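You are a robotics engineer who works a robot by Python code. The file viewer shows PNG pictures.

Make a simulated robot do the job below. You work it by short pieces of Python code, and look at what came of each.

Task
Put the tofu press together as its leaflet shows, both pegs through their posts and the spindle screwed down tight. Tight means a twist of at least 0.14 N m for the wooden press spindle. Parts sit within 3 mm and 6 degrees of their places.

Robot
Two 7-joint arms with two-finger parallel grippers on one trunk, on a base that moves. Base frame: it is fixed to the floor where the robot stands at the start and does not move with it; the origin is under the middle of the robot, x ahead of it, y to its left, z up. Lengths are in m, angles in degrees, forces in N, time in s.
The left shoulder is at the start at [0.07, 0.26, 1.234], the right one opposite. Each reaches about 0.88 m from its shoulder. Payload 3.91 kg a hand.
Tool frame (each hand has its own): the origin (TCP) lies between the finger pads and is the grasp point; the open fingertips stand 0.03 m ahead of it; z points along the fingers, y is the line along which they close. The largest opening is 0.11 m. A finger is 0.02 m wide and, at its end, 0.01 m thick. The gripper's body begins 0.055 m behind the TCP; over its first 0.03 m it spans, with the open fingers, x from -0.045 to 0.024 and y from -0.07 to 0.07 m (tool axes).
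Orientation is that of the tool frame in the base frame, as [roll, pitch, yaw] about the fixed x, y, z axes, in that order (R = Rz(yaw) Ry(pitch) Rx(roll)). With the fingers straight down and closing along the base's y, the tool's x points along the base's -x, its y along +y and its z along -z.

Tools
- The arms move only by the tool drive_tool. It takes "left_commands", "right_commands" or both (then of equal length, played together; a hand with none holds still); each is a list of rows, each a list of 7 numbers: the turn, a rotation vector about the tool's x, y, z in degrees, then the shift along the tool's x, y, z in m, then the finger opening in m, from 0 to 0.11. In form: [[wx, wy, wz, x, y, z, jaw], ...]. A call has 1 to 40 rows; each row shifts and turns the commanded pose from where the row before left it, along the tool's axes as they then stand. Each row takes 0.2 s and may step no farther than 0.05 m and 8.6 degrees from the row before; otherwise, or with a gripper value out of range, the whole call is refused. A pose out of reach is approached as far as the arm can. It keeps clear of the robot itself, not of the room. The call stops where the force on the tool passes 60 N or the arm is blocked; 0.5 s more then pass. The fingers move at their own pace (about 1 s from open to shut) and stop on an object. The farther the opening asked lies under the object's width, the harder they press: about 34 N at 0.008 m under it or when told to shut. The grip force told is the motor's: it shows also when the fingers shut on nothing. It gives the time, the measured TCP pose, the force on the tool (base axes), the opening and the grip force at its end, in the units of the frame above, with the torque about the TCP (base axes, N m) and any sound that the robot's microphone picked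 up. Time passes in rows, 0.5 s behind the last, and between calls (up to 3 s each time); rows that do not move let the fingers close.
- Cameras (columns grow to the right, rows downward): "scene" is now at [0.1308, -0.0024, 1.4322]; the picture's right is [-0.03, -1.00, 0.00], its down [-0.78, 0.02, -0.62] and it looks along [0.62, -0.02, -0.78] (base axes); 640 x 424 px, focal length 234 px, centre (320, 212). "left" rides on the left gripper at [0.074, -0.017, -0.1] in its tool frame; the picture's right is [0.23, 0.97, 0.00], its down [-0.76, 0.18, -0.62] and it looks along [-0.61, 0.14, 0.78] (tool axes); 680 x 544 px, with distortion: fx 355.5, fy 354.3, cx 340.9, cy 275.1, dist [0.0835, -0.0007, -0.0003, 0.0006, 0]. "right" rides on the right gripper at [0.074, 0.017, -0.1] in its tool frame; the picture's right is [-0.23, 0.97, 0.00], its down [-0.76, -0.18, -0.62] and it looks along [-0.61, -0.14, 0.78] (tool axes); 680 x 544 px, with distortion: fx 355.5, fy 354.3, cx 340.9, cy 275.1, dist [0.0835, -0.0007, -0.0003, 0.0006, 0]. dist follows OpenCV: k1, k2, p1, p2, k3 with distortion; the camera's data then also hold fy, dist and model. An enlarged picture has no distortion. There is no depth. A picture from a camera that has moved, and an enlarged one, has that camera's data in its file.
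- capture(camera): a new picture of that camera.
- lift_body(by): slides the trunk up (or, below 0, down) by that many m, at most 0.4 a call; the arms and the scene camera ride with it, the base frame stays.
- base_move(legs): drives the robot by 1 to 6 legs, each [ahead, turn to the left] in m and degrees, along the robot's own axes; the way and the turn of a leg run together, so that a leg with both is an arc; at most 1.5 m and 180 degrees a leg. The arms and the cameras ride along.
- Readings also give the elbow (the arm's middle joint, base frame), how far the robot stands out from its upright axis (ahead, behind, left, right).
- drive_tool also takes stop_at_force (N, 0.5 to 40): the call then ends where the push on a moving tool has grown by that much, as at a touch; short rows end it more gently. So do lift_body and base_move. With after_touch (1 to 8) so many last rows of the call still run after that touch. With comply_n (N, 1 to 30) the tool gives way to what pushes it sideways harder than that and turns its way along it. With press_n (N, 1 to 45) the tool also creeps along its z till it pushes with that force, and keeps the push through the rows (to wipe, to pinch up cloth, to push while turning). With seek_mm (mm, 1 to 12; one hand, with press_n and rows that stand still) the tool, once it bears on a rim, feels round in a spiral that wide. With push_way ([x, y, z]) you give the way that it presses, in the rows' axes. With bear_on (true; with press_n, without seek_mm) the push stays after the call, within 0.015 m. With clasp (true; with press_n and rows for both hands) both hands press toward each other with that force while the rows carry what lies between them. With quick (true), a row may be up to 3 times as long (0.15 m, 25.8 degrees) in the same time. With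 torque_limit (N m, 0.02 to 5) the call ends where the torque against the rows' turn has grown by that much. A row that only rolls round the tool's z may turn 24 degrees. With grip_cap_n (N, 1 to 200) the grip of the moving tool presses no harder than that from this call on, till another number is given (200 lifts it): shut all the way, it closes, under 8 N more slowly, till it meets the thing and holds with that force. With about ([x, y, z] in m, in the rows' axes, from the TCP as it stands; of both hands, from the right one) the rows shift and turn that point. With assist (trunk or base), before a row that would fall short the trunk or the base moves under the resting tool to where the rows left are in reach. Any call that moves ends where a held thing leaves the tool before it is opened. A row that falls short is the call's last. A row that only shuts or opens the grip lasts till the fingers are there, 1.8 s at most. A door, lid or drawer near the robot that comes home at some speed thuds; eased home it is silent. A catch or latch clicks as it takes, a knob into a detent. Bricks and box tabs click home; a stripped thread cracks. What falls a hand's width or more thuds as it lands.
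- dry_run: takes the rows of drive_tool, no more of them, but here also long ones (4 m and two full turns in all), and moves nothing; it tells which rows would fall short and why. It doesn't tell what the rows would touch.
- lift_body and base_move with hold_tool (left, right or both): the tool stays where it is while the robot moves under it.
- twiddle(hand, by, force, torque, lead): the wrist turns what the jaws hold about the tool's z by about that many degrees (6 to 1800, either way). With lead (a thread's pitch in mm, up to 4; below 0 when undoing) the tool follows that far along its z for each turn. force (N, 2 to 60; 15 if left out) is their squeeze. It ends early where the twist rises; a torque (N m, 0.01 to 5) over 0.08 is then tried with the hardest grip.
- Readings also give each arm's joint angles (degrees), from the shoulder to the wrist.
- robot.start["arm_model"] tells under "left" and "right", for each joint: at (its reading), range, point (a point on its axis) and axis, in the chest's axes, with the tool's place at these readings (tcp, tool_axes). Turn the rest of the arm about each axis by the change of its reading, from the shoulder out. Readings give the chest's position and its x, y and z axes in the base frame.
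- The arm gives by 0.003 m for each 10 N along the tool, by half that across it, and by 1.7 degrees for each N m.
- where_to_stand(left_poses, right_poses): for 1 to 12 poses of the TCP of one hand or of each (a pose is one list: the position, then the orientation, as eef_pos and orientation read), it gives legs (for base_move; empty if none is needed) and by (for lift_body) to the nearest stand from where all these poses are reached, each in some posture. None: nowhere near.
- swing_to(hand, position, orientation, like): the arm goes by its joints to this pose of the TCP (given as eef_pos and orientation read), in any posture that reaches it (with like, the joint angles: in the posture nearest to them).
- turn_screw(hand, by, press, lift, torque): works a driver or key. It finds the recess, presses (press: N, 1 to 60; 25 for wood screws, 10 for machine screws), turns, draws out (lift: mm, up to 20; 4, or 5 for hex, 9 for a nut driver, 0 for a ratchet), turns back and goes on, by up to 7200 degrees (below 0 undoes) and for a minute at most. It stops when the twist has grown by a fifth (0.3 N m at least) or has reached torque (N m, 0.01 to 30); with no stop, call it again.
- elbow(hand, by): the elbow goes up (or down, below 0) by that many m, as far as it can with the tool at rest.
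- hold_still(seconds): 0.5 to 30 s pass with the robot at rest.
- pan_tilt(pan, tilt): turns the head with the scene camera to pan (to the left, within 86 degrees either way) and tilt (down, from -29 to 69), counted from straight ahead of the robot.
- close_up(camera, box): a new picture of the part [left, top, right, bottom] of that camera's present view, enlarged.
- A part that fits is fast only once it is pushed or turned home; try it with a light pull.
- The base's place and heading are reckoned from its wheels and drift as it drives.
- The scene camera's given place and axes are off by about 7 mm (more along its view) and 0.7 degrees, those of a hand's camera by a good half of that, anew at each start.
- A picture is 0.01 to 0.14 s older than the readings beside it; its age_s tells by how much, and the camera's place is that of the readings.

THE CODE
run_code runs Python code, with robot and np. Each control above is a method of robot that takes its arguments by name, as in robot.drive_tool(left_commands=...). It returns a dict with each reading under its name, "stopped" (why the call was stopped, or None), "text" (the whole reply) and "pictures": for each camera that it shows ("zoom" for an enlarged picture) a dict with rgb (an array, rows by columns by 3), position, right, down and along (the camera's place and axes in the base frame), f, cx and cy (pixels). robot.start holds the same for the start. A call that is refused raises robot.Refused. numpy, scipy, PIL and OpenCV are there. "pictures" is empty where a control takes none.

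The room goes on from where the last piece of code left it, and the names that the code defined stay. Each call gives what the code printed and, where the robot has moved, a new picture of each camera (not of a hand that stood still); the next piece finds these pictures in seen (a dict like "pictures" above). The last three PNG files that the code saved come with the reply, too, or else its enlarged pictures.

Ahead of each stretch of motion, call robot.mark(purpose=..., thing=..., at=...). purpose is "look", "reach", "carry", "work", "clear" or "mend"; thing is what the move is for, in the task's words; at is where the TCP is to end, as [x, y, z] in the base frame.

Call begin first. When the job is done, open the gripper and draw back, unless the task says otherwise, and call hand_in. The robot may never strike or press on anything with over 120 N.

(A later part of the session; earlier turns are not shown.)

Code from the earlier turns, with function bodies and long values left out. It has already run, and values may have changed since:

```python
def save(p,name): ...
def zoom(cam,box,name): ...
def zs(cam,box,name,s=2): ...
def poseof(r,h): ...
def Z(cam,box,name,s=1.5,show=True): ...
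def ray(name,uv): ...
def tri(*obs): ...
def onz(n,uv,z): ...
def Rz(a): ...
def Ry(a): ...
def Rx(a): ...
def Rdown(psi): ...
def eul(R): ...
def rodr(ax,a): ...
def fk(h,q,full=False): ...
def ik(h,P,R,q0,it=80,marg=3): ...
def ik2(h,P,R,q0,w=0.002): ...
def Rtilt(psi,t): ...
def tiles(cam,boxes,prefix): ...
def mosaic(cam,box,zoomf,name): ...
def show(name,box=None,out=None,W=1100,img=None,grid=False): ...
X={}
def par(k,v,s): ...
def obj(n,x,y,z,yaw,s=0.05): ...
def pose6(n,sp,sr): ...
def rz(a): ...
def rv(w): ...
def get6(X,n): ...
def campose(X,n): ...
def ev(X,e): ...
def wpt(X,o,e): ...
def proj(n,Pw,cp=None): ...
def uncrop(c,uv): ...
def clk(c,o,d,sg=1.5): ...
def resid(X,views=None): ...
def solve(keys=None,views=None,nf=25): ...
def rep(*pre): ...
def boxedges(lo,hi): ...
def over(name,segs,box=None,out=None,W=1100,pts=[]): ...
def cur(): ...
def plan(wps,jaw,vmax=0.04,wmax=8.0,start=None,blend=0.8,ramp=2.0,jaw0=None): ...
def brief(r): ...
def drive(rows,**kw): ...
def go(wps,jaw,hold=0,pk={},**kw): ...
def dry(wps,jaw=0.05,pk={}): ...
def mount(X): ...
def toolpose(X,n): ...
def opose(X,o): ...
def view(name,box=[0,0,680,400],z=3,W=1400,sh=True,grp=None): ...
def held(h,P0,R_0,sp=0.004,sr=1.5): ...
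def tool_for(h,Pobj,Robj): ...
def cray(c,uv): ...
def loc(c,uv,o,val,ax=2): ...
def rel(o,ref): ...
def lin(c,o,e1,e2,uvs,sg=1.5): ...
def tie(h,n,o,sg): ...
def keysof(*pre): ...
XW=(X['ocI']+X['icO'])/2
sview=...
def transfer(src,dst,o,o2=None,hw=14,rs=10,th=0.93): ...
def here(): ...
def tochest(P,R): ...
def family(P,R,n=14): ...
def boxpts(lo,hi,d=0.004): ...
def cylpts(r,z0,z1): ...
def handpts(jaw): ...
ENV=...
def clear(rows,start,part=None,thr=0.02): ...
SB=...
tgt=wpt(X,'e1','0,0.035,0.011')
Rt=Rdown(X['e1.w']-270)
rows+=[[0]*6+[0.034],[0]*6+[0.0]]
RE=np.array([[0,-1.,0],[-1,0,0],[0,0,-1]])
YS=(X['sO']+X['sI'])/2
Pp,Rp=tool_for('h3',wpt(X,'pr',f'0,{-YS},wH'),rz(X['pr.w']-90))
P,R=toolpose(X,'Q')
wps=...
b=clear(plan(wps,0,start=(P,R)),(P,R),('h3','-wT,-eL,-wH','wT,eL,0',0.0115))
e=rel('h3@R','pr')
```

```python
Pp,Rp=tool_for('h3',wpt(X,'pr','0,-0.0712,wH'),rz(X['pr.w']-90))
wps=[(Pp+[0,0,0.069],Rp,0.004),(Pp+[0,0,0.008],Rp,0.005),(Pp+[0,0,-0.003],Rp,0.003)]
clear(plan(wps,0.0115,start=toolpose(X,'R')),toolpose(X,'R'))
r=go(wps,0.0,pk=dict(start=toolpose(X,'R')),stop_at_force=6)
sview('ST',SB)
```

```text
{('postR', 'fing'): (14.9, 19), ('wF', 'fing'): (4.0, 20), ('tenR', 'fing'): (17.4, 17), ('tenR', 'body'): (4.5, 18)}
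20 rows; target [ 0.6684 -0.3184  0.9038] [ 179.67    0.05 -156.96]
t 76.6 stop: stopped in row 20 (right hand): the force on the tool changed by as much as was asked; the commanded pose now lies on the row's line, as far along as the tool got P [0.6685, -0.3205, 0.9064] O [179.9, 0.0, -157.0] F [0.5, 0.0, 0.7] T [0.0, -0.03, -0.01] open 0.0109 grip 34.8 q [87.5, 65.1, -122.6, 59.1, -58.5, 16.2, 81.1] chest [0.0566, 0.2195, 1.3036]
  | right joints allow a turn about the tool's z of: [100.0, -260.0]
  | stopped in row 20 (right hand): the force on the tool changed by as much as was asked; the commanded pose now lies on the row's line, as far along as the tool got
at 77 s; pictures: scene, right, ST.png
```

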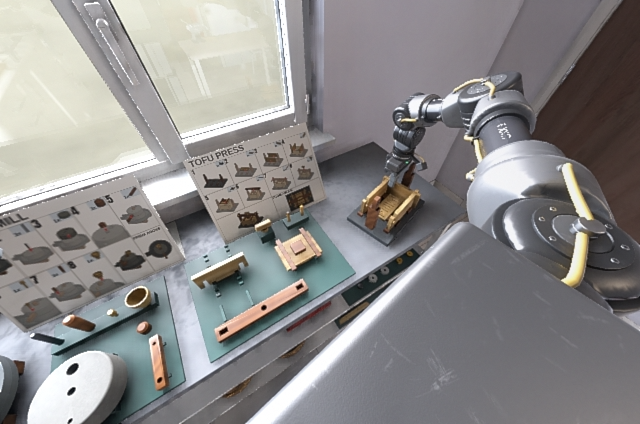

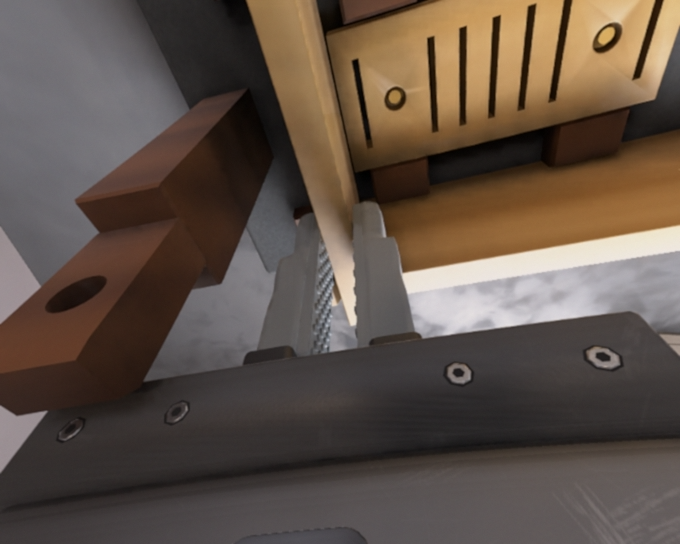

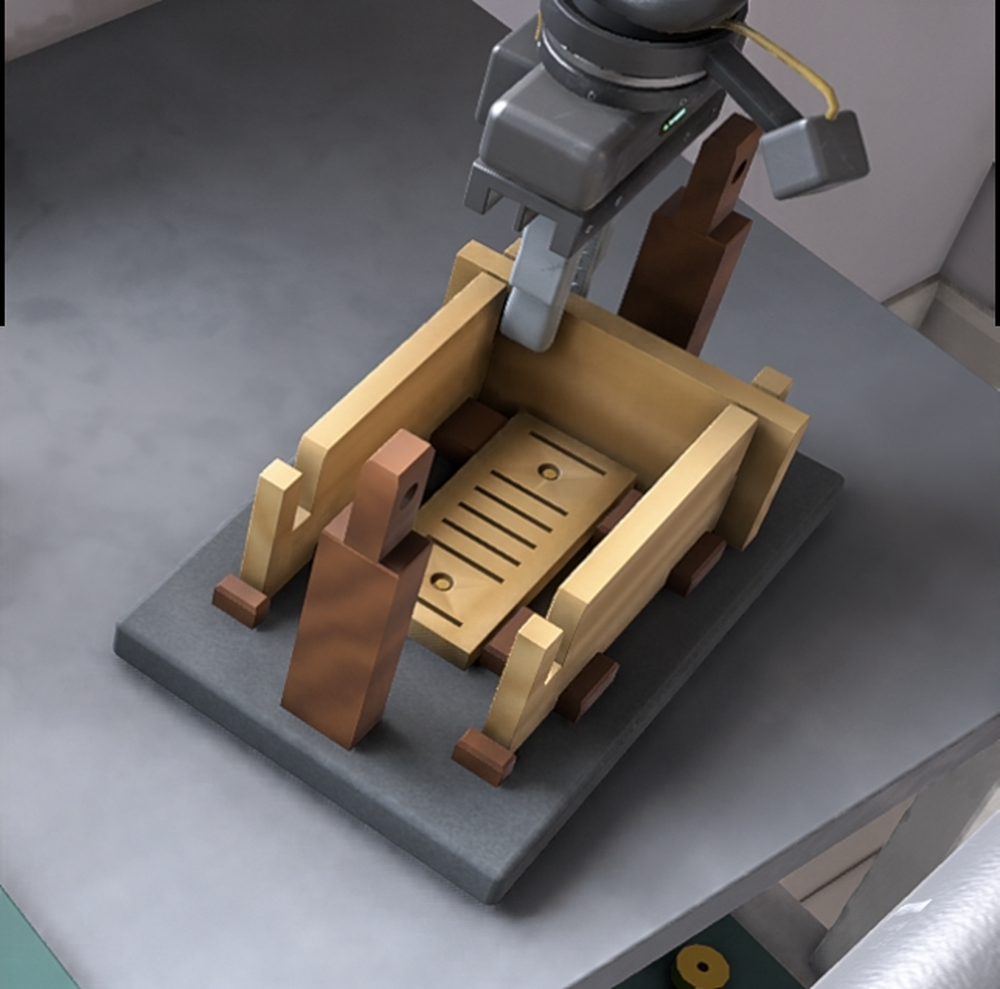

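```python
view('T',[0,0,680,440],sh=False)
ENV['eR']=('pr','-eL,-.077,0','eL,-.065,wH')
P,R=here();P=P-[0,0,0.002]
tgt=wpt(X,'e2','0,0.035,0.06');Rt=Rdown(X['e2.w']-270)
wps=[(P+[0,0,0.04],R,0.02),([P[0],P[1],1.035],R),([0.61,-0.08,1.035],Rdown(-305)),(tgt+[0,-0.03,0.04],Rt,0.046),(tgt,Rt,0.025)]
b=clear(plan(wps,0.032,start=(P,R)),(P,R))
if 'every row' in dry(wps,0.032,dict(start=(P,R))):
    robot.mark(purpose='clear',thing='first end wall',at=[float(t) for t in P+[0,0,0.13]])
    drive([[0]*6+[0.032]])
    robot.mark(purpose='reach',thing='second end wall',at=[float(t) for t in tgt-[0,0,0.048]])
    r=go(wps,0.032,pk=dict(start=(P,R)))
    view('U')
```

```text
cam-tcp (world) [-0.0015  0.0012 -0.0002] [ 0.0601 -0.2069 -0.0977]
{('postR', 'fing'): (7.6, 1), ('tenR', 'body'): (3.1, 1), ('tenR', 'fing'): (13.1, 1), ('wF', 'fing'): (5.8, 1), ('eR', 'fing'): (9.5, 1)}
24 every row is in reach
t 77.3 stop: None P [0.6672, -0.3193, 0.9063] O [179.9, 0.0, -157.0] F [0.3, 0.5, 0.0] T [-0.01, -0.01, -0.01] open 0.032 grip 0.1 q [87.6, 65.3, -122.6, 59.5, -58.5, 16.0, 81.2] chest [0.0569, 0.2195, 1.3037]
  | right joints allow a turn about the tool's z of: [100.0, -260.0]
24 rows; target [0.5916 0.3792 0.9383] [180.     0.   -82.47]
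t 82.5 stop: None P [0.5922, 0.3788, 0.9401] O [-179.8, -0.1, -82.4] F [0.8, -0.5, 0.5] T [0.01, -0.01, 0.01] open 0.032 grip 0.1 q [90.6, -9.2, -117.5, 63.7, -65.2, 12.2, 83.0] chest [0.0568, 0.2208, 1.3048]
  | right joints allow a turn about the tool's z of: [100.0, -270.0]
cam-tcp (world) [-0.0021  0.0017  0.001 ] [-0.0794  0.074  -0.0205]
at 83 s; pictures: scene, right, U.png
```

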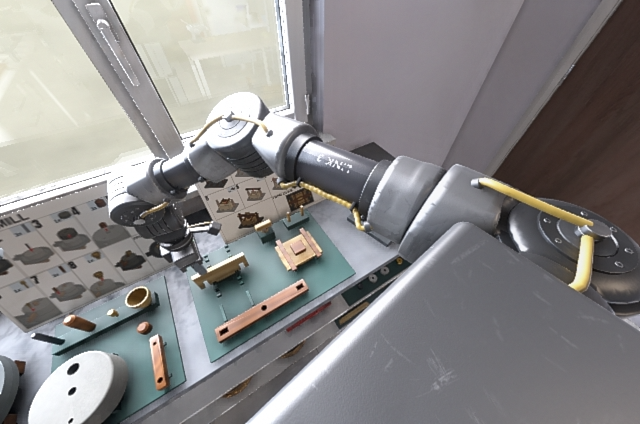

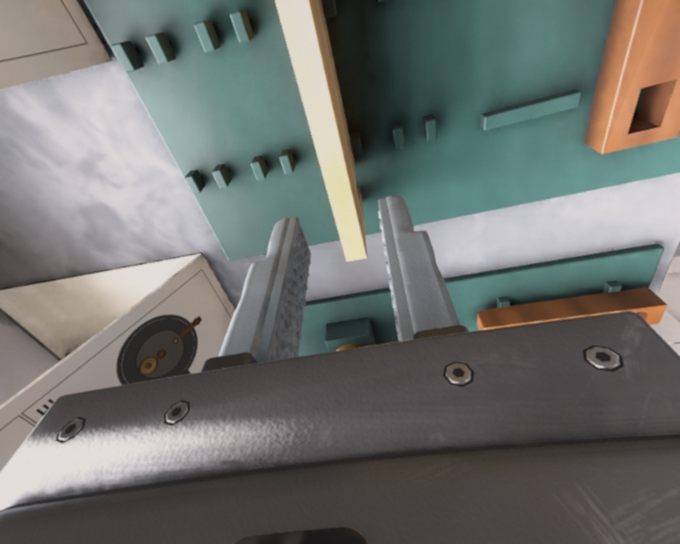

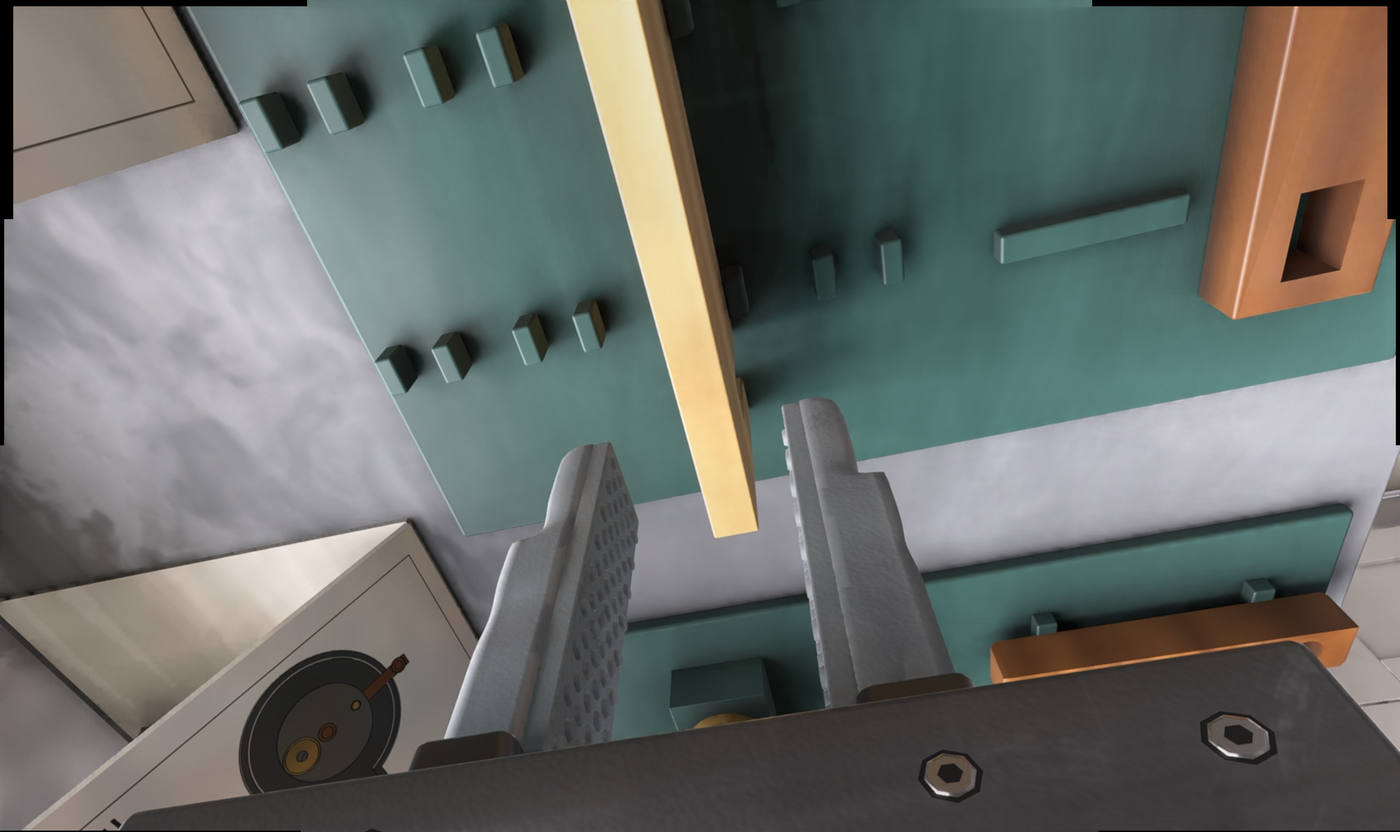

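```python
clk('U','e2',{'wT,eL,0':(715,538),'-wT,eL,0':(757,531)})
lin('U','e2','wT,-eL,0','wT,eL,0',[(568,5)]);lin('U','e2','-wT,-eL,0','-wT,eL,0',[(638,5)])
clk('U','bm',{'bmW,bmL,0':(1234,320),'-bmW,bmL,0':(1372,293),'moW,post-moL,0':(1302,193),'-moW,post-moL,0':(1366,179),'-moW,post+moL,0':(1340,270),'moW,post+moL,0':(1281,283)})
solve(keysof('g_U','e2'));rep('g_U','e2')
print(rel('e2','T:U'))
tgt=wpt(X,'e2','0,0.035,0.011');Rt=Rdown(X['e2.w']-270)
rows=plan([(tgt+[0,0,0.025],Rt,0.02),(tgt,Rt,0.015)],0.032,start=toolpose(X,'U'))
rows+=[[0]*6+[0.032],[0]*6+[0.0]]
r=drive(rows)
view('W',[80,0,680,380],W=1300)
```

```text
rms 0.8 nfev 4
e2.x=596.19±0.10 e2.y=344.50±0.13 e2.z=878.21±0.22 e2.w=7.50±0.07 g_U.t0=-0.00±0.26 g_U.r0=-0.02±0.07 g_U.t1=-0.40±0.32 g_U.r1=-0.02±0.06 g_U.t2=-0.78±0.33 g_U.r2=0.03±0.06
(array([35.54, -1.07, 62.09]), array([-179.81,   -0.14,  -89.89]))
t 84.7 stop: None P [0.5941, 0.3782, 0.887] O [179.4, 0.1, -82.3] F [-1.6, -0.9, 0.0] T [0.01, 0.12, -0.03] open 0.0108 grip 34.3 q [84.5, -11.2, -120.7, 55.7, -61.9, 12.1, 78.8] chest [0.0566, 0.2205, 1.3048]
  | right joints allow a turn about the tool's z of: [110.0, -270.0]
cam-tcp (world) [-0.0014  0.0012  0.0004] [0.0278 0.0198 0.0678]
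at 85 s; pictures: scene, right, W.png
```

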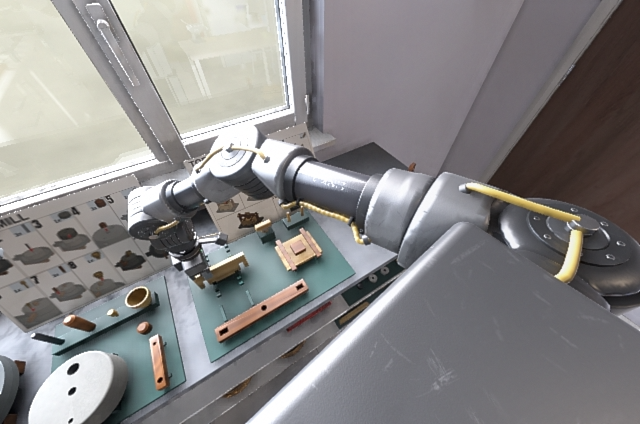

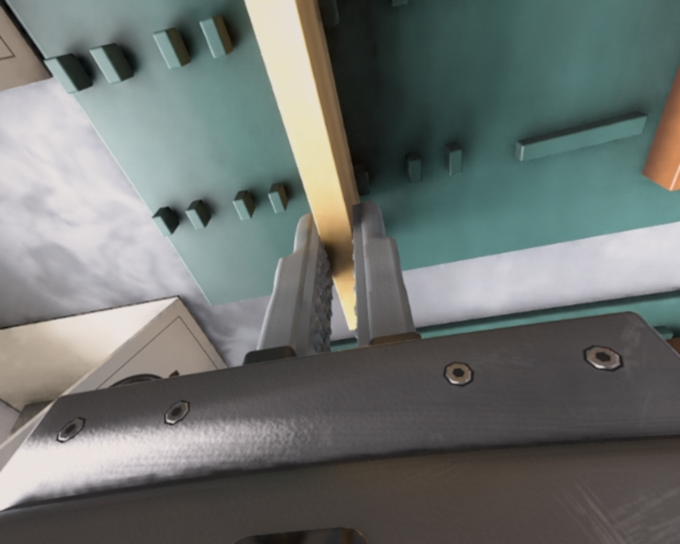

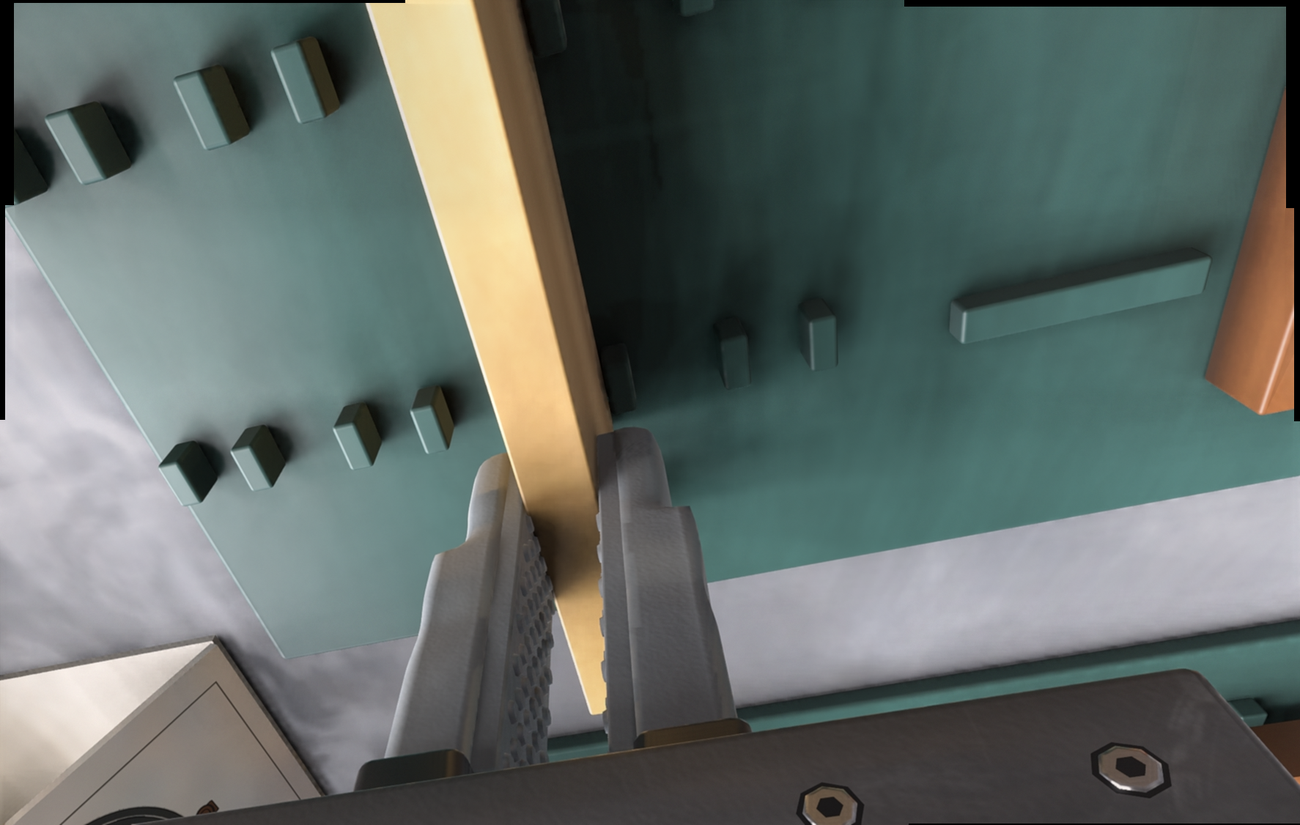

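```python
held('h4',[0.035,0,0.0095],RE,0.003,0.5)
clk('W','bm',{'bmW,bmL,0':(1261,416)})
clk('W','h4@W',{'wT,eL,0':(591,715)})
lin('W','h4@W','wT,-eL,0','wT,eL,0',[(366,5),(507,452)]);lin('W','h4@W','-wT,-eL,0','-wT,eL,0',[(472,5),(591,480)]);lin('W','h4@W','-wT,-eL,-wH','-wT,eL,-wH',[(518,5),(613,430)])
tie('h4','W','e2',np.array([.002,.0003,.0003,.1,.5,1]))
solve(keysof('g_W','h4'));rep('h4','g_W')
Pp,Rp=tool_for('h4',wpt(X,'pr','0,0.0706,wH'),rz(X['pr.w']-90));print(Pp,eul(Rp))
P,R=toolpose(X,'W')
wps=[(P+[0,0,0.04],R,0.02),(P+[0,0,0.10],R),([0.60,-0.02,1.075],Rdown(-318),0.046),([Pp[0],Pp[1],1.075],Rp),(Pp+[0,0,0.12],Rp,0.025),(Pp+[0,0,0.079],Rp,0.02)]
b=clear(plan(wps,0,start=(P,R)),(P,R),('h4','-wT,-eL,-wH','wT,eL,0',0.0115))
if min(v[0] for v in b.values())>0.006 and 'every row' in dry(wps,0.0,dict(start=(P,R))):
    robot.mark(purpose='carry',thing='second end wall',at=[float(t) for t in Pp])
    r=go(wps,0.0,pk=dict(start=(P,R)))
    view('Y');sview('SY',SB)
```

```text
rms 0.8 nfev 5
g_W.t0=0.12±0.48 g_W.r0=0.02±0.07 g_W.t1=0.60±0.41 g_W.r1=-0.01±0.06 g_W.t2=0.13±0.47 g_W.r2=-0.02±0.07 h4.t0=0.63±0.47 h4.r0=-0.16±0.18 h4.t1=-0.01±0.12 h4.r1=0.13±0.12 h4.t2=-0.30±0.48 h4.r2=0.06±0.12
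[ 0.6127 -0.1879  0.904 ] [-179.8391    0.1329 -156.8677]
{('wF', 'part'): (10.0, 23), ('wN', 'part'): (10.0, 23)}
23 every row is in reach
23 rows; target [ 0.6127 -0.1879  0.983 ] [-179.84    0.13 -156.87]
t 89.6 stop: None P [0.6098, -0.1906, 0.9831] O [-179.8, 0.6, -157.2] F [-0.1, 0.1, -0.7] T [-0.02, 0.0, -0.02] open 0.0107 grip 34.0 q [106.4, 71.3, -124.4, 100.3, -70.0, 1.4, 110.1] chest [0.0563, 0.2196, 1.305]
  | right joints allow a turn about the tool's z of: [60.0, -280.0]
cam-tcp (world) [0.0006 0.0015 0.0011] [ 0.088   0.0381 -0.1367]
at 90 s; pictures: scene, right, Y.png, SY.png
```

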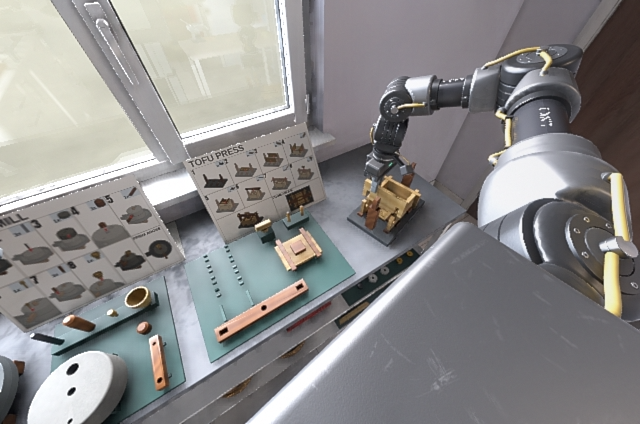

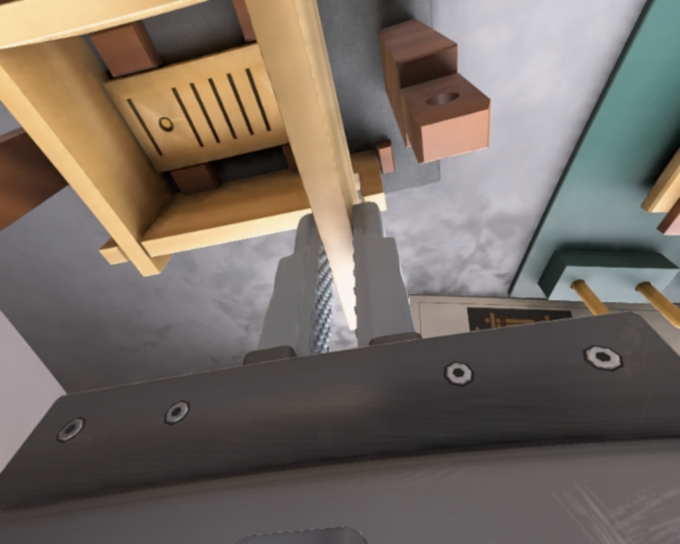

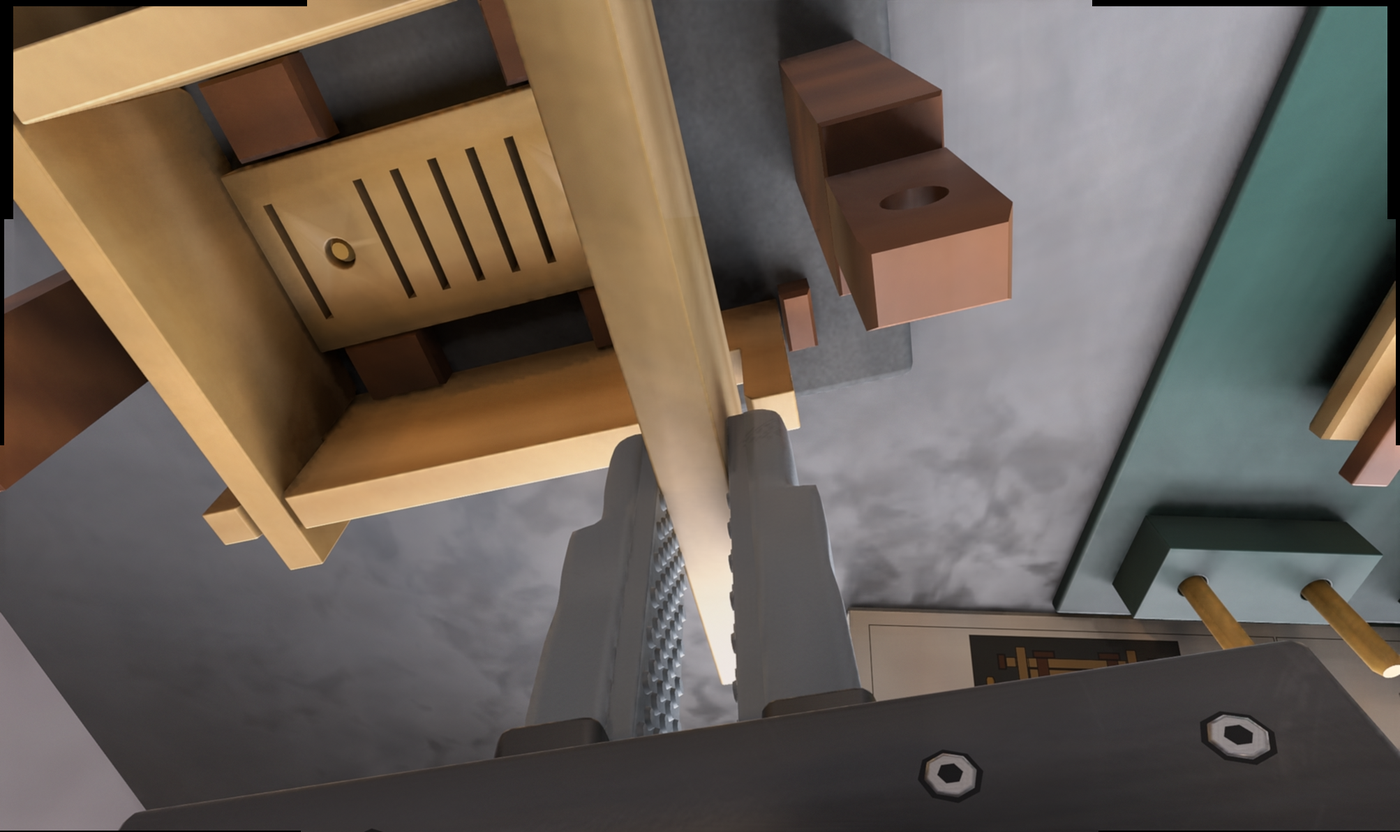

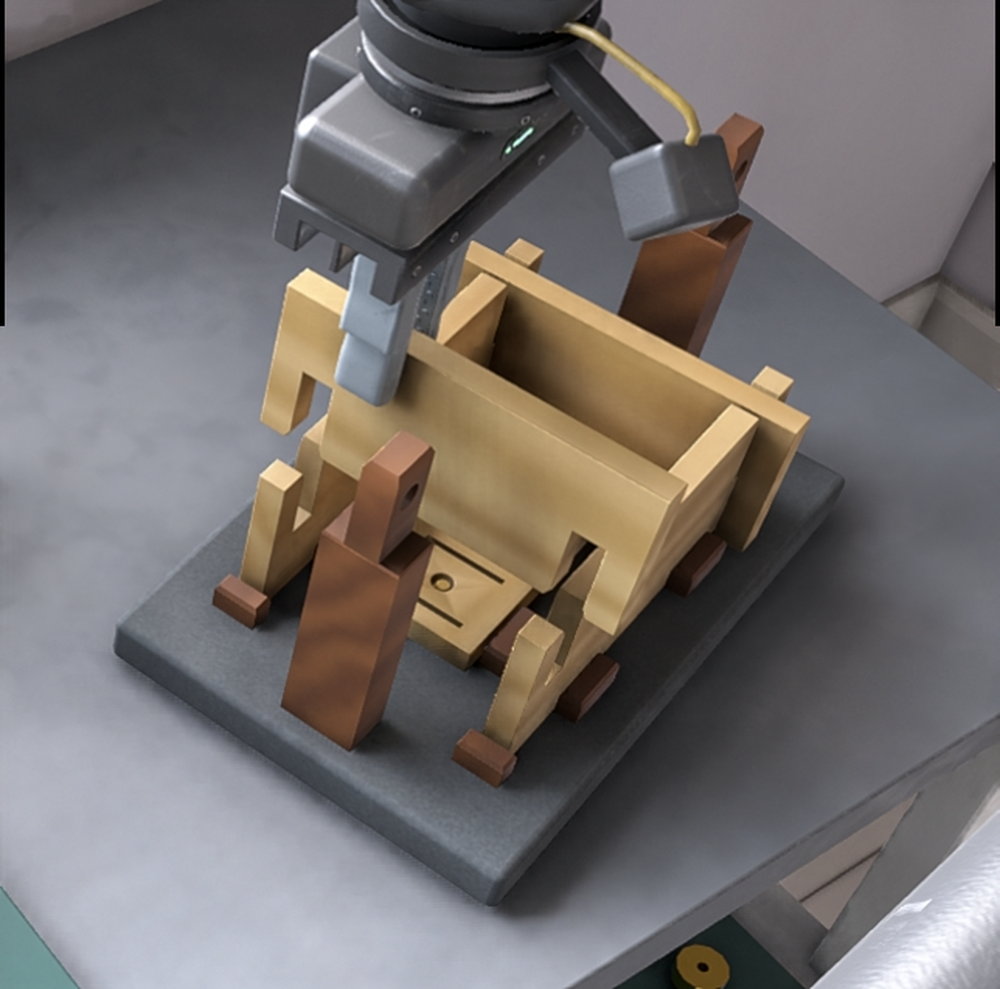

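```python
transfer('SM','SY','pr');transfer('SM','SY','wF');transfer('SR','SY','wN')
clk('SY','h4@Y',{'-wT,eL,0':(289,285),'wT,eL,0':(307,269),'-wT,-eL,0':(670,503),'wT,-eL,0':(686,485),'-wT,eL,-wH':(261,419),'-wT,-eL,-wH':(614,637)})
clk('Y','pr',{'0,-pin,pinH':(341,252),'-poX,post-poY,0':(780,62),'-poX,post+poY,0':(854,40),'-poX,post-poY,poH':(820,125),'-poX,post+poY,poH':(941,90),'poX,post-poY,poH':(841,296),'-teX,post+teY,poH':(944,147),'-teX,post-teY,poH':(827,178),'-ttX,post-ttY,teH':(874,254),'-ttX,post+ttY,teH':(1009,221),'ttX,post+ttY,teH':(1008,298),'ttX,post-ttY,teH':(877,328),'-teX,post,hoZ':(914,197),'-icI,-cyI,0':(339,131),'-icI-cc,-cyO,cH':(241,164)})
clk('Y','wF',{'wL,-wT,0':(202,516),'wL,wT,0':(225,545),'sI,-wT,0':(285,498),'sI,wT,0':(305,528),'-wL,-wT,0':(795,392),'-wL,wT,0':(799,428)})
clk('Y','wN',{'sI,wT,0':(22,124)});lin('Y','wN','-wL,-wT,0','wL,-wT,0',[(16,50),(145,8)])
clk('Y','h4@Y',{'wT,eL,0':(722,685)})
clk('Y','p1',{'0,0,0':(1393,671)},2.5)
solve(keysof('g_Y','g_SY','h4','wF','wN','p1'));rep('h4','g_Y','p1')
e=rel('h4@Y','pr');print(e,rel('wF','pr'),rel('wN','pr'))
Pp,Rp=tool_for('h4',wpt(X,'pr','0.0002,0.0705,wH'),rz(X['pr.w']-90))
wps=[(Pp+[0,0,0.071],Rp,0.003),(Pp+[0,0,0.008],Rp,0.005),(Pp+[0,0,-0.003],Rp,0.003)]
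clear(plan(wps,0.0115,start=toolpose(X,'Y')),toolpose(X,'Y'))
```

```text
transferred 10
transferred 5
transferred 1
rms 0.81 nfev 5
p1.x=700.57±0.84 p1.y=93.52±0.45 p1.z=879.48±0.82 p1.w=-0.00±10.00 h4.t0=0.63±0.20 h4.r0=-0.14±0.17 h4.t1=0.00±0.10 h4.r1=0.12±0.09 h4.t2=-0.25±0.22 h4.r2=0.08±0.10 g_Y.t0=0.02±0.15 g_Y.r0=-0.04±0.05 g_Y.t1=0.36±0.19 g_Y.r1=-0.00±0.05 g_Y.t2=-0.53±0.21 g_Y.r2=0.08±0.05
(array([ -2.59,  70.82, 148.39]), array([  0.47,  -0.  , -90.41])) (array([55.65, -0.18, 69.34]), array([  0.  ,   0.  , -89.98])) (array([-56.3 ,  -0.11,  69.73]), array([  0.  ,   0.  , -89.88]))
{('postL', 'fing'): (15.5, 22), ('wF', 'fing'): (3.1, 22), ('tenL', 'fing'): (18.0, 18), ('tenL', 'body'): (4.5, 21)}
at 90 s; pictures: none, as the robot has not moved
```

```python
Pp,Rp=tool_for('h4',wpt(X,'pr','-0.0002,0.0707,wH'),rz(X['pr.w']-90))
wps=[(Pp+[0,0,0.073],Rp,0.003),(Pp+[0,0,0.008],Rp,0.005),(Pp+[0,0,-0.003],Rp,0.003)]
r=go(wps,0.0,pk=dict(start=toolpose(X,'Y')),stop_at_force=6)
sview('SZ',SB)
```

```text
22 rows; target [ 0.6125 -0.1879  0.901 ] [-179.86    0.12 -156.84]
t 94.4 stop: stopped in row 21 (right hand): the force on the tool changed by as much as was asked; the commanded pose now lies on the row's line, as far along as the tool got P [0.6129, -0.1899, 0.9047] O [-179.9, 0.0, -156.8] F [-1.1, 0.1, 0.3] T [0.03, -0.06, -0.04] open 0.0107 grip 33.7 q [90.1, 68.0, -120.2, 93.1, -60.0, -1.6, 106.7] chest [0.0559, 0.2195, 1.3055]
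  | right joints allow a turn about the tool's z of: [70.0, -280.0]
  | stopped in row 21 (right hand): the force on the tool changed by as much as was asked; the commanded pose now lies on the row's line, as far along as the tool got
at 94 s; pictures: scene, right, SZ.png
```

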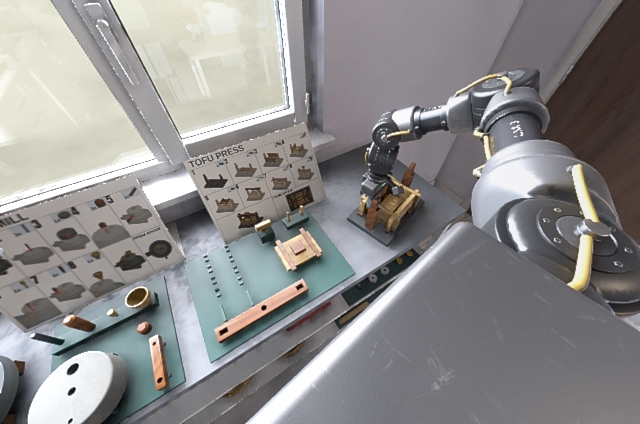

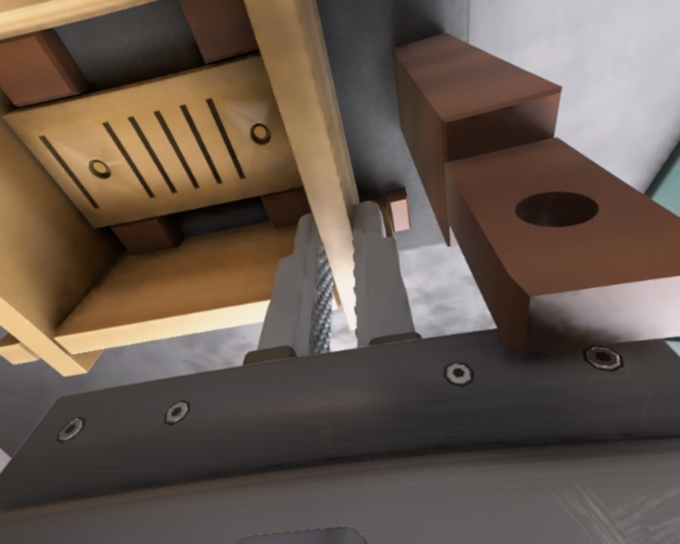

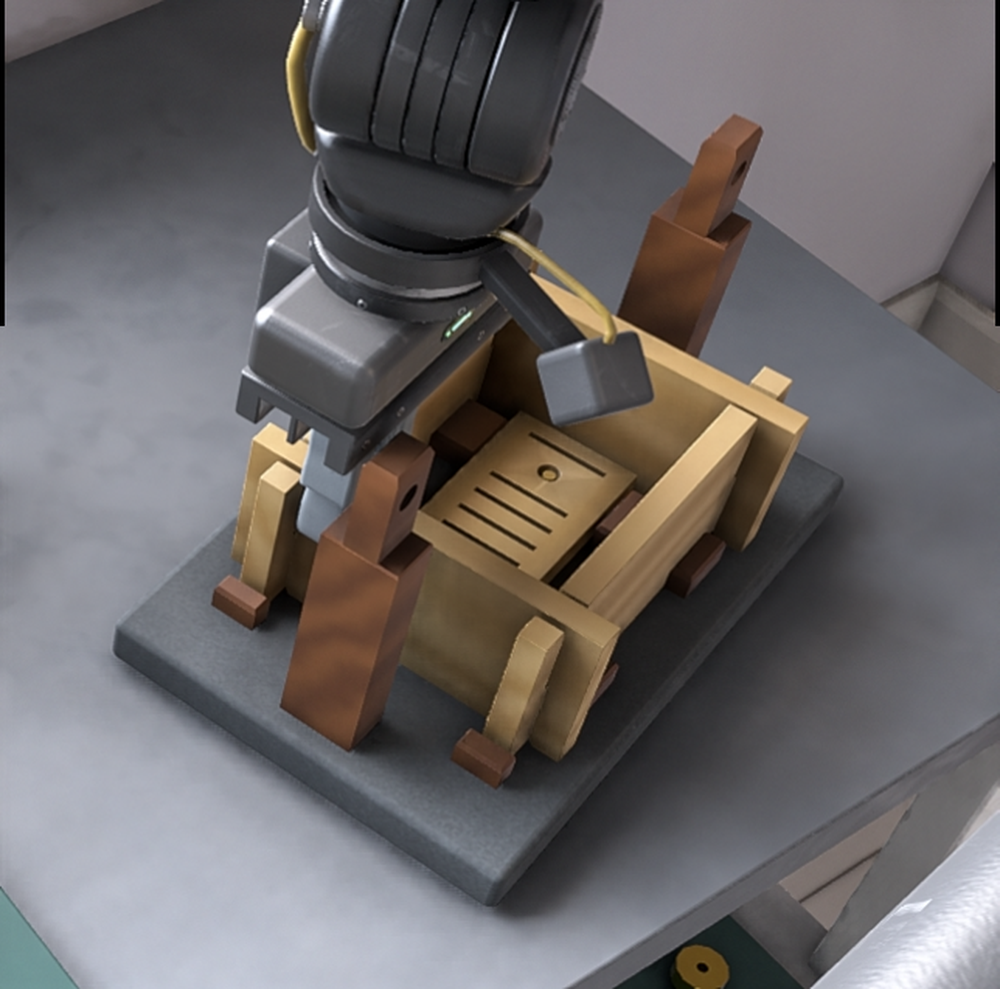

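```python
view('Z',[0,0,680,400],sh=True)
ENV['eL']=('pr','-eL,.065,0','eL,.077,wH')
P,R=here();P=P-[0,0,0.001]
tgt=wpt(X,'lid','0,0,0.085');Rt=Rdown(X['lid.w']-270)
wps=[(P+[0.001,0,0.04],R,0.02),([P[0],P[1],1.035],R),([0.59,-0.03,1.03],Rdown(-297)),(tgt+[0,-0.005,0.04],Rt),(tgt,Rt,0.025)]
b=clear(plan(wps,lambda i,n,p:0.032 if i<6 else 0.06,start=(P,R)),(P,R))
if 'every row' in dry(wps,0.032,dict(start=(P,R))):
    robot.mark(purpose='clear',thing='second end wall',at=[float(t) for t in P+[0,0,0.13]])
    drive([[0]*6+[0.032]])
    robot.mark(purpose='reach',thing='lid',at=[float(t) for t in tgt-[0,0,0.051]])
    r=go(wps,lambda i,n,p:0.032 if i<6 else 0.06,pk=dict(start=(P,R)))
    view('a1')
```

```text
cam-tcp (world) [-0.0002  0.0017  0.0001] [-0.0586  0.1036  0.1301]
{('postL', 'fing'): (8.0, 1), ('tenL', 'body'): (3.1, 1), ('tenL', 'fing'): (13.1, 1), ('wF', 'fing'): (5.3, 2), ('eL', 'fing'): (9.1, 2)}
18 every row is in reach
t 94.9 stop: None P [0.6116, -0.1904, 0.904] O [180.0, 0.0, -156.8] F [0.9, -0.5, -0.5] T [0.01, 0.0, 0.01] open 0.0318 grip 0.0 q [90.1, 68.1, -120.2, 93.1, -59.9, -1.6, 106.5] chest [0.0561, 0.2194, 1.3055]
  | right joints allow a turn about the tool's z of: [70.0, -280.0]
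18 rows; target [0.5775 0.1054 0.9172] [180.     0.   -82.55]
t 99.0 stop: None P [0.5772, 0.1044, 0.9165] O [179.8, -0.2, -82.3] F [-0.7, 0.3, 0.4] T [-0.01, 0.01, 0.0] open 0.0599 grip 0.1 q [90.4, 32.7, -118.1, 106.8, -63.2, -7.4, 79.8] chest [0.0567, 0.2197, 1.3038]
  | right joints allow a turn about the tool's z of: [90.0, -260.0]
cam-tcp (world) [-0.0016  0.0019  0.0007] [ 0.0657 -0.0818 -0.0007]
at 99 s; pictures: scene, right, Z.png, a1.png
```

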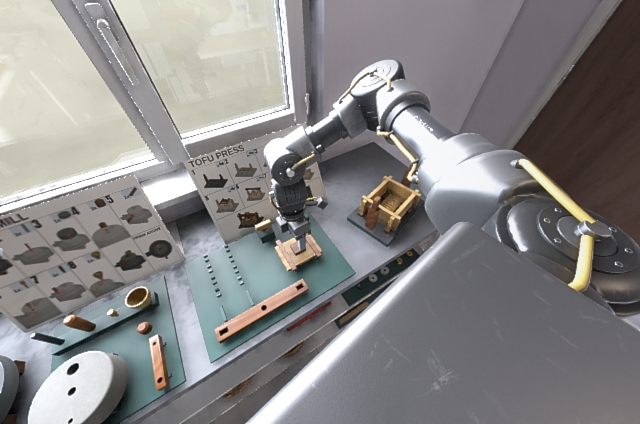

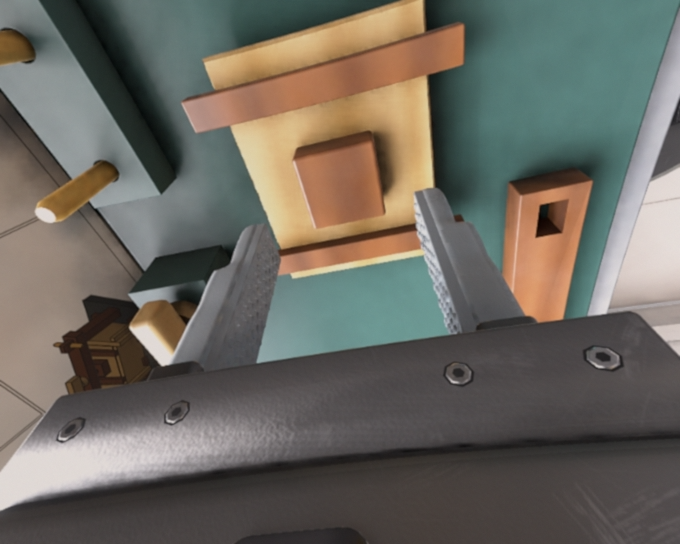

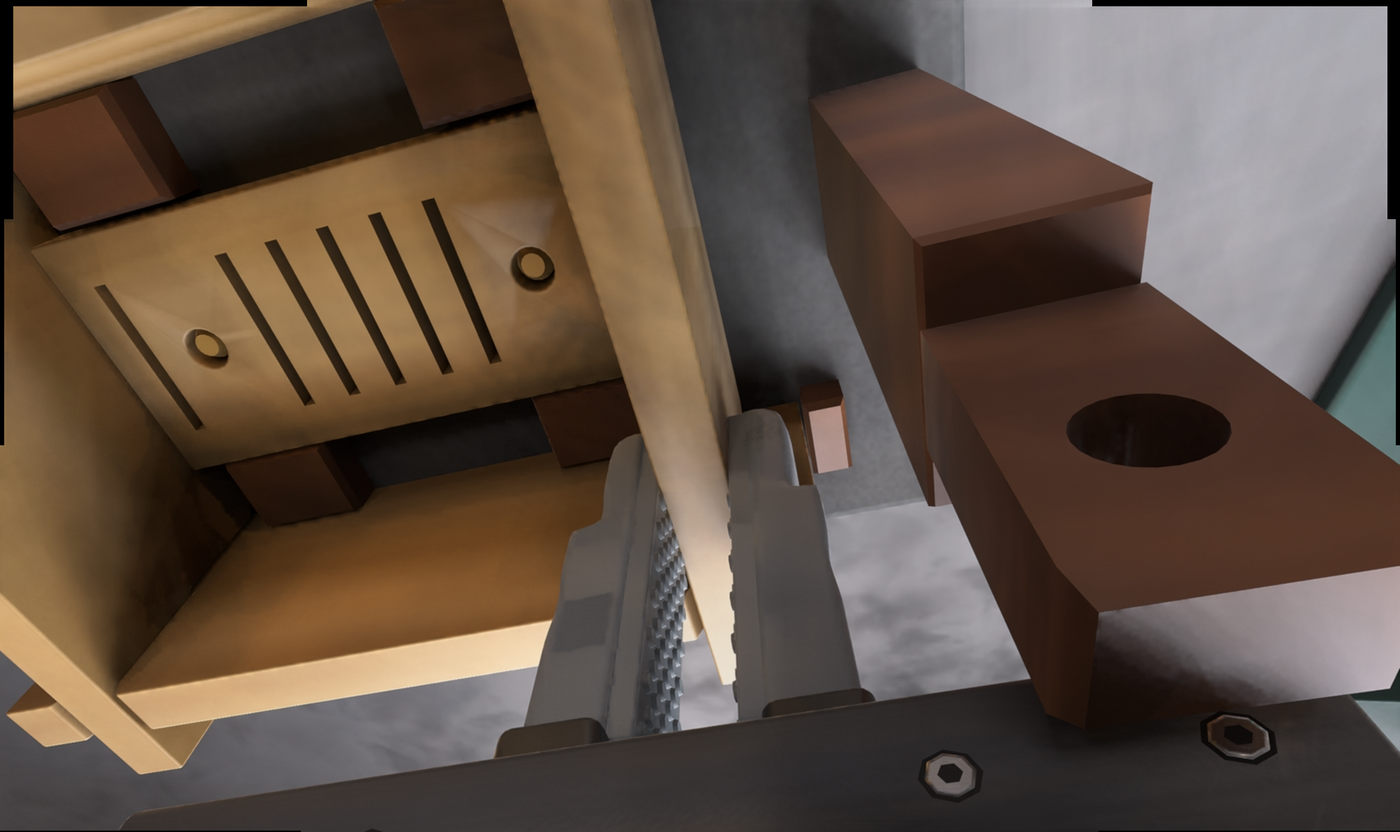

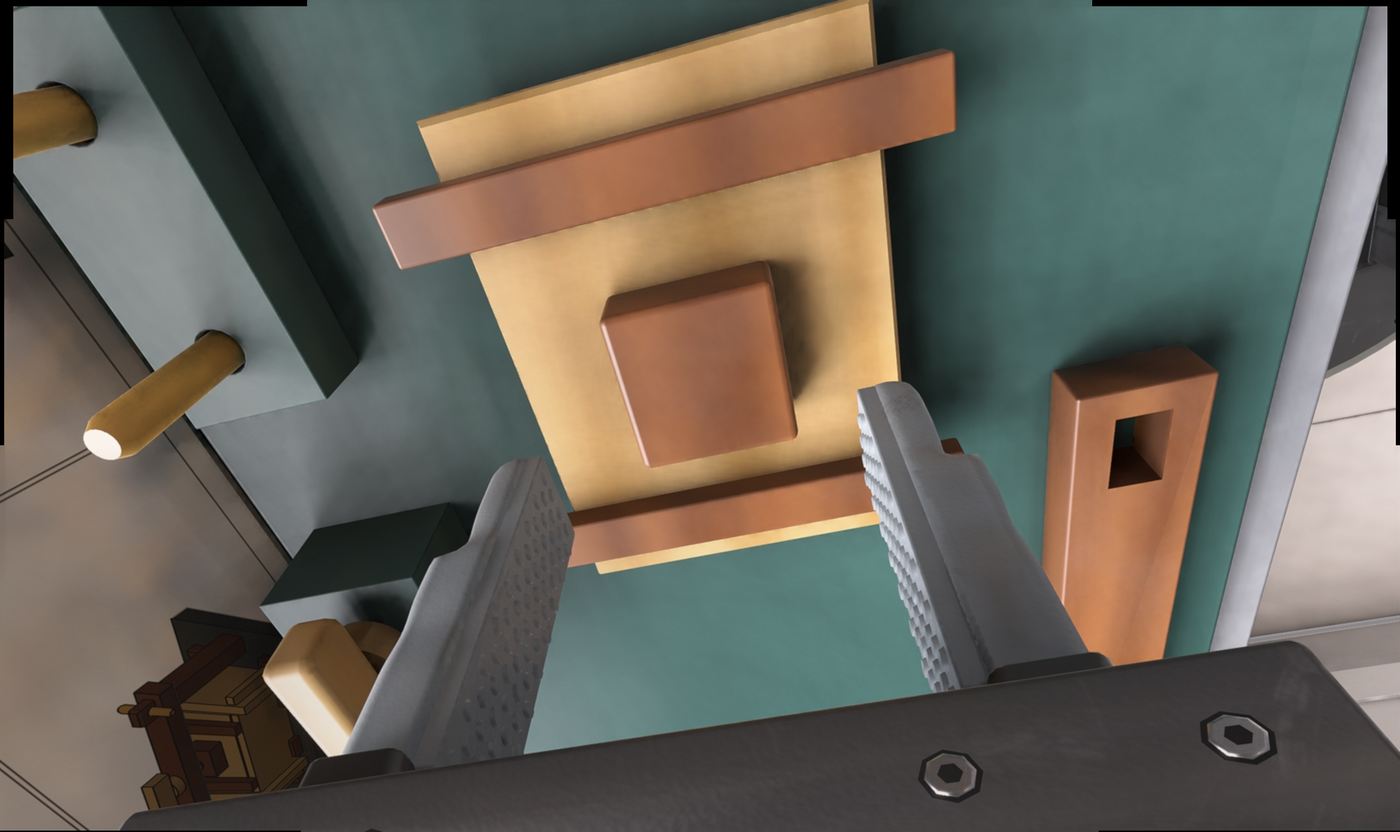

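```python
clk('a1','lid',{'batX,-batO,batZ':(372,209),'batX,-batI,batZ':(401,269),'-batX,-batO,batZ':(953,52),'-batX,-batI,batZ':(955,131),'lidX,-lidY,0':(419,128),'lidX,lidY,0':(600,574)})
clk('a1','bm',{'bmW,-bmL,0':(1078,400),'-bmW,-bmL,0':(1219,371),'moW,-post-moL,0':(1116,419),'-moW,-post-moL,0':(1173,408),'-moW,-post+moL,0':(1161,479),'moW,-post+moL,0':(1108,489)})
clk('a1','p1',{'0,0,0':(102,445)})
solve(keysof('g_a1','lid.','p1'));rep('g_a1','lid.','p1')
print(rel('lid','T:a1'))
tgt=wpt(X,'lid','0,0,0.0335');Rt=Rdown(X['lid.w']-270)
rows=plan([(tgt+[0,0,0.025],Rt,0.02),(tgt,Rt,0.015)],0.06,start=toolpose(X,'a1'))
rows+=[[0]*6+[0.06],[0]*6+[0.028]]
r=drive(rows)
view('a2')
```

```text
rms 0.8 nfev 4
lid.x=577.45±0.06 lid.y=105.41±0.06 lid.z=832.14±0.10 lid.w=7.47±0.04 p1.x=700.70±0.72 p1.y=93.56±0.38 p1.z=879.60±0.73 p1.w=0.00±10.00 g_a1.t0=0.55±0.26 g_a1.r0=-0.00±0.06 g_a1.t1=-0.17±0.23 g_a1.r1=-0.01±0.06 g_a1.t2=0.05±0.24 g_a1.r2=-0.07±0.05
(array([ 0.58, -0.83, 85.15]), array([-179.85,    0.1 ,  -89.84]))
t 101.3 stop: None P [0.5802, 0.1038, 0.8671] O [-179.8, 0.2, -82.7] F [-0.4, 1.1, 0.0] T [-0.06, 0.04, -0.01] open 0.0392 grip 34.0 q [84.6, 31.4, -120.0, 100.8, -58.1, -10.4, 75.6] chest [0.0575, 0.2201, 1.3044]
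  | right joints allow a turn about the tool's z of: [100.0, -250.0]
cam-tcp (world) [-0.0023  0.0012 -0.0003] [ 0.0535  0.016  -0.1469]
at 101 s; pictures: scene, right, a2.png
```

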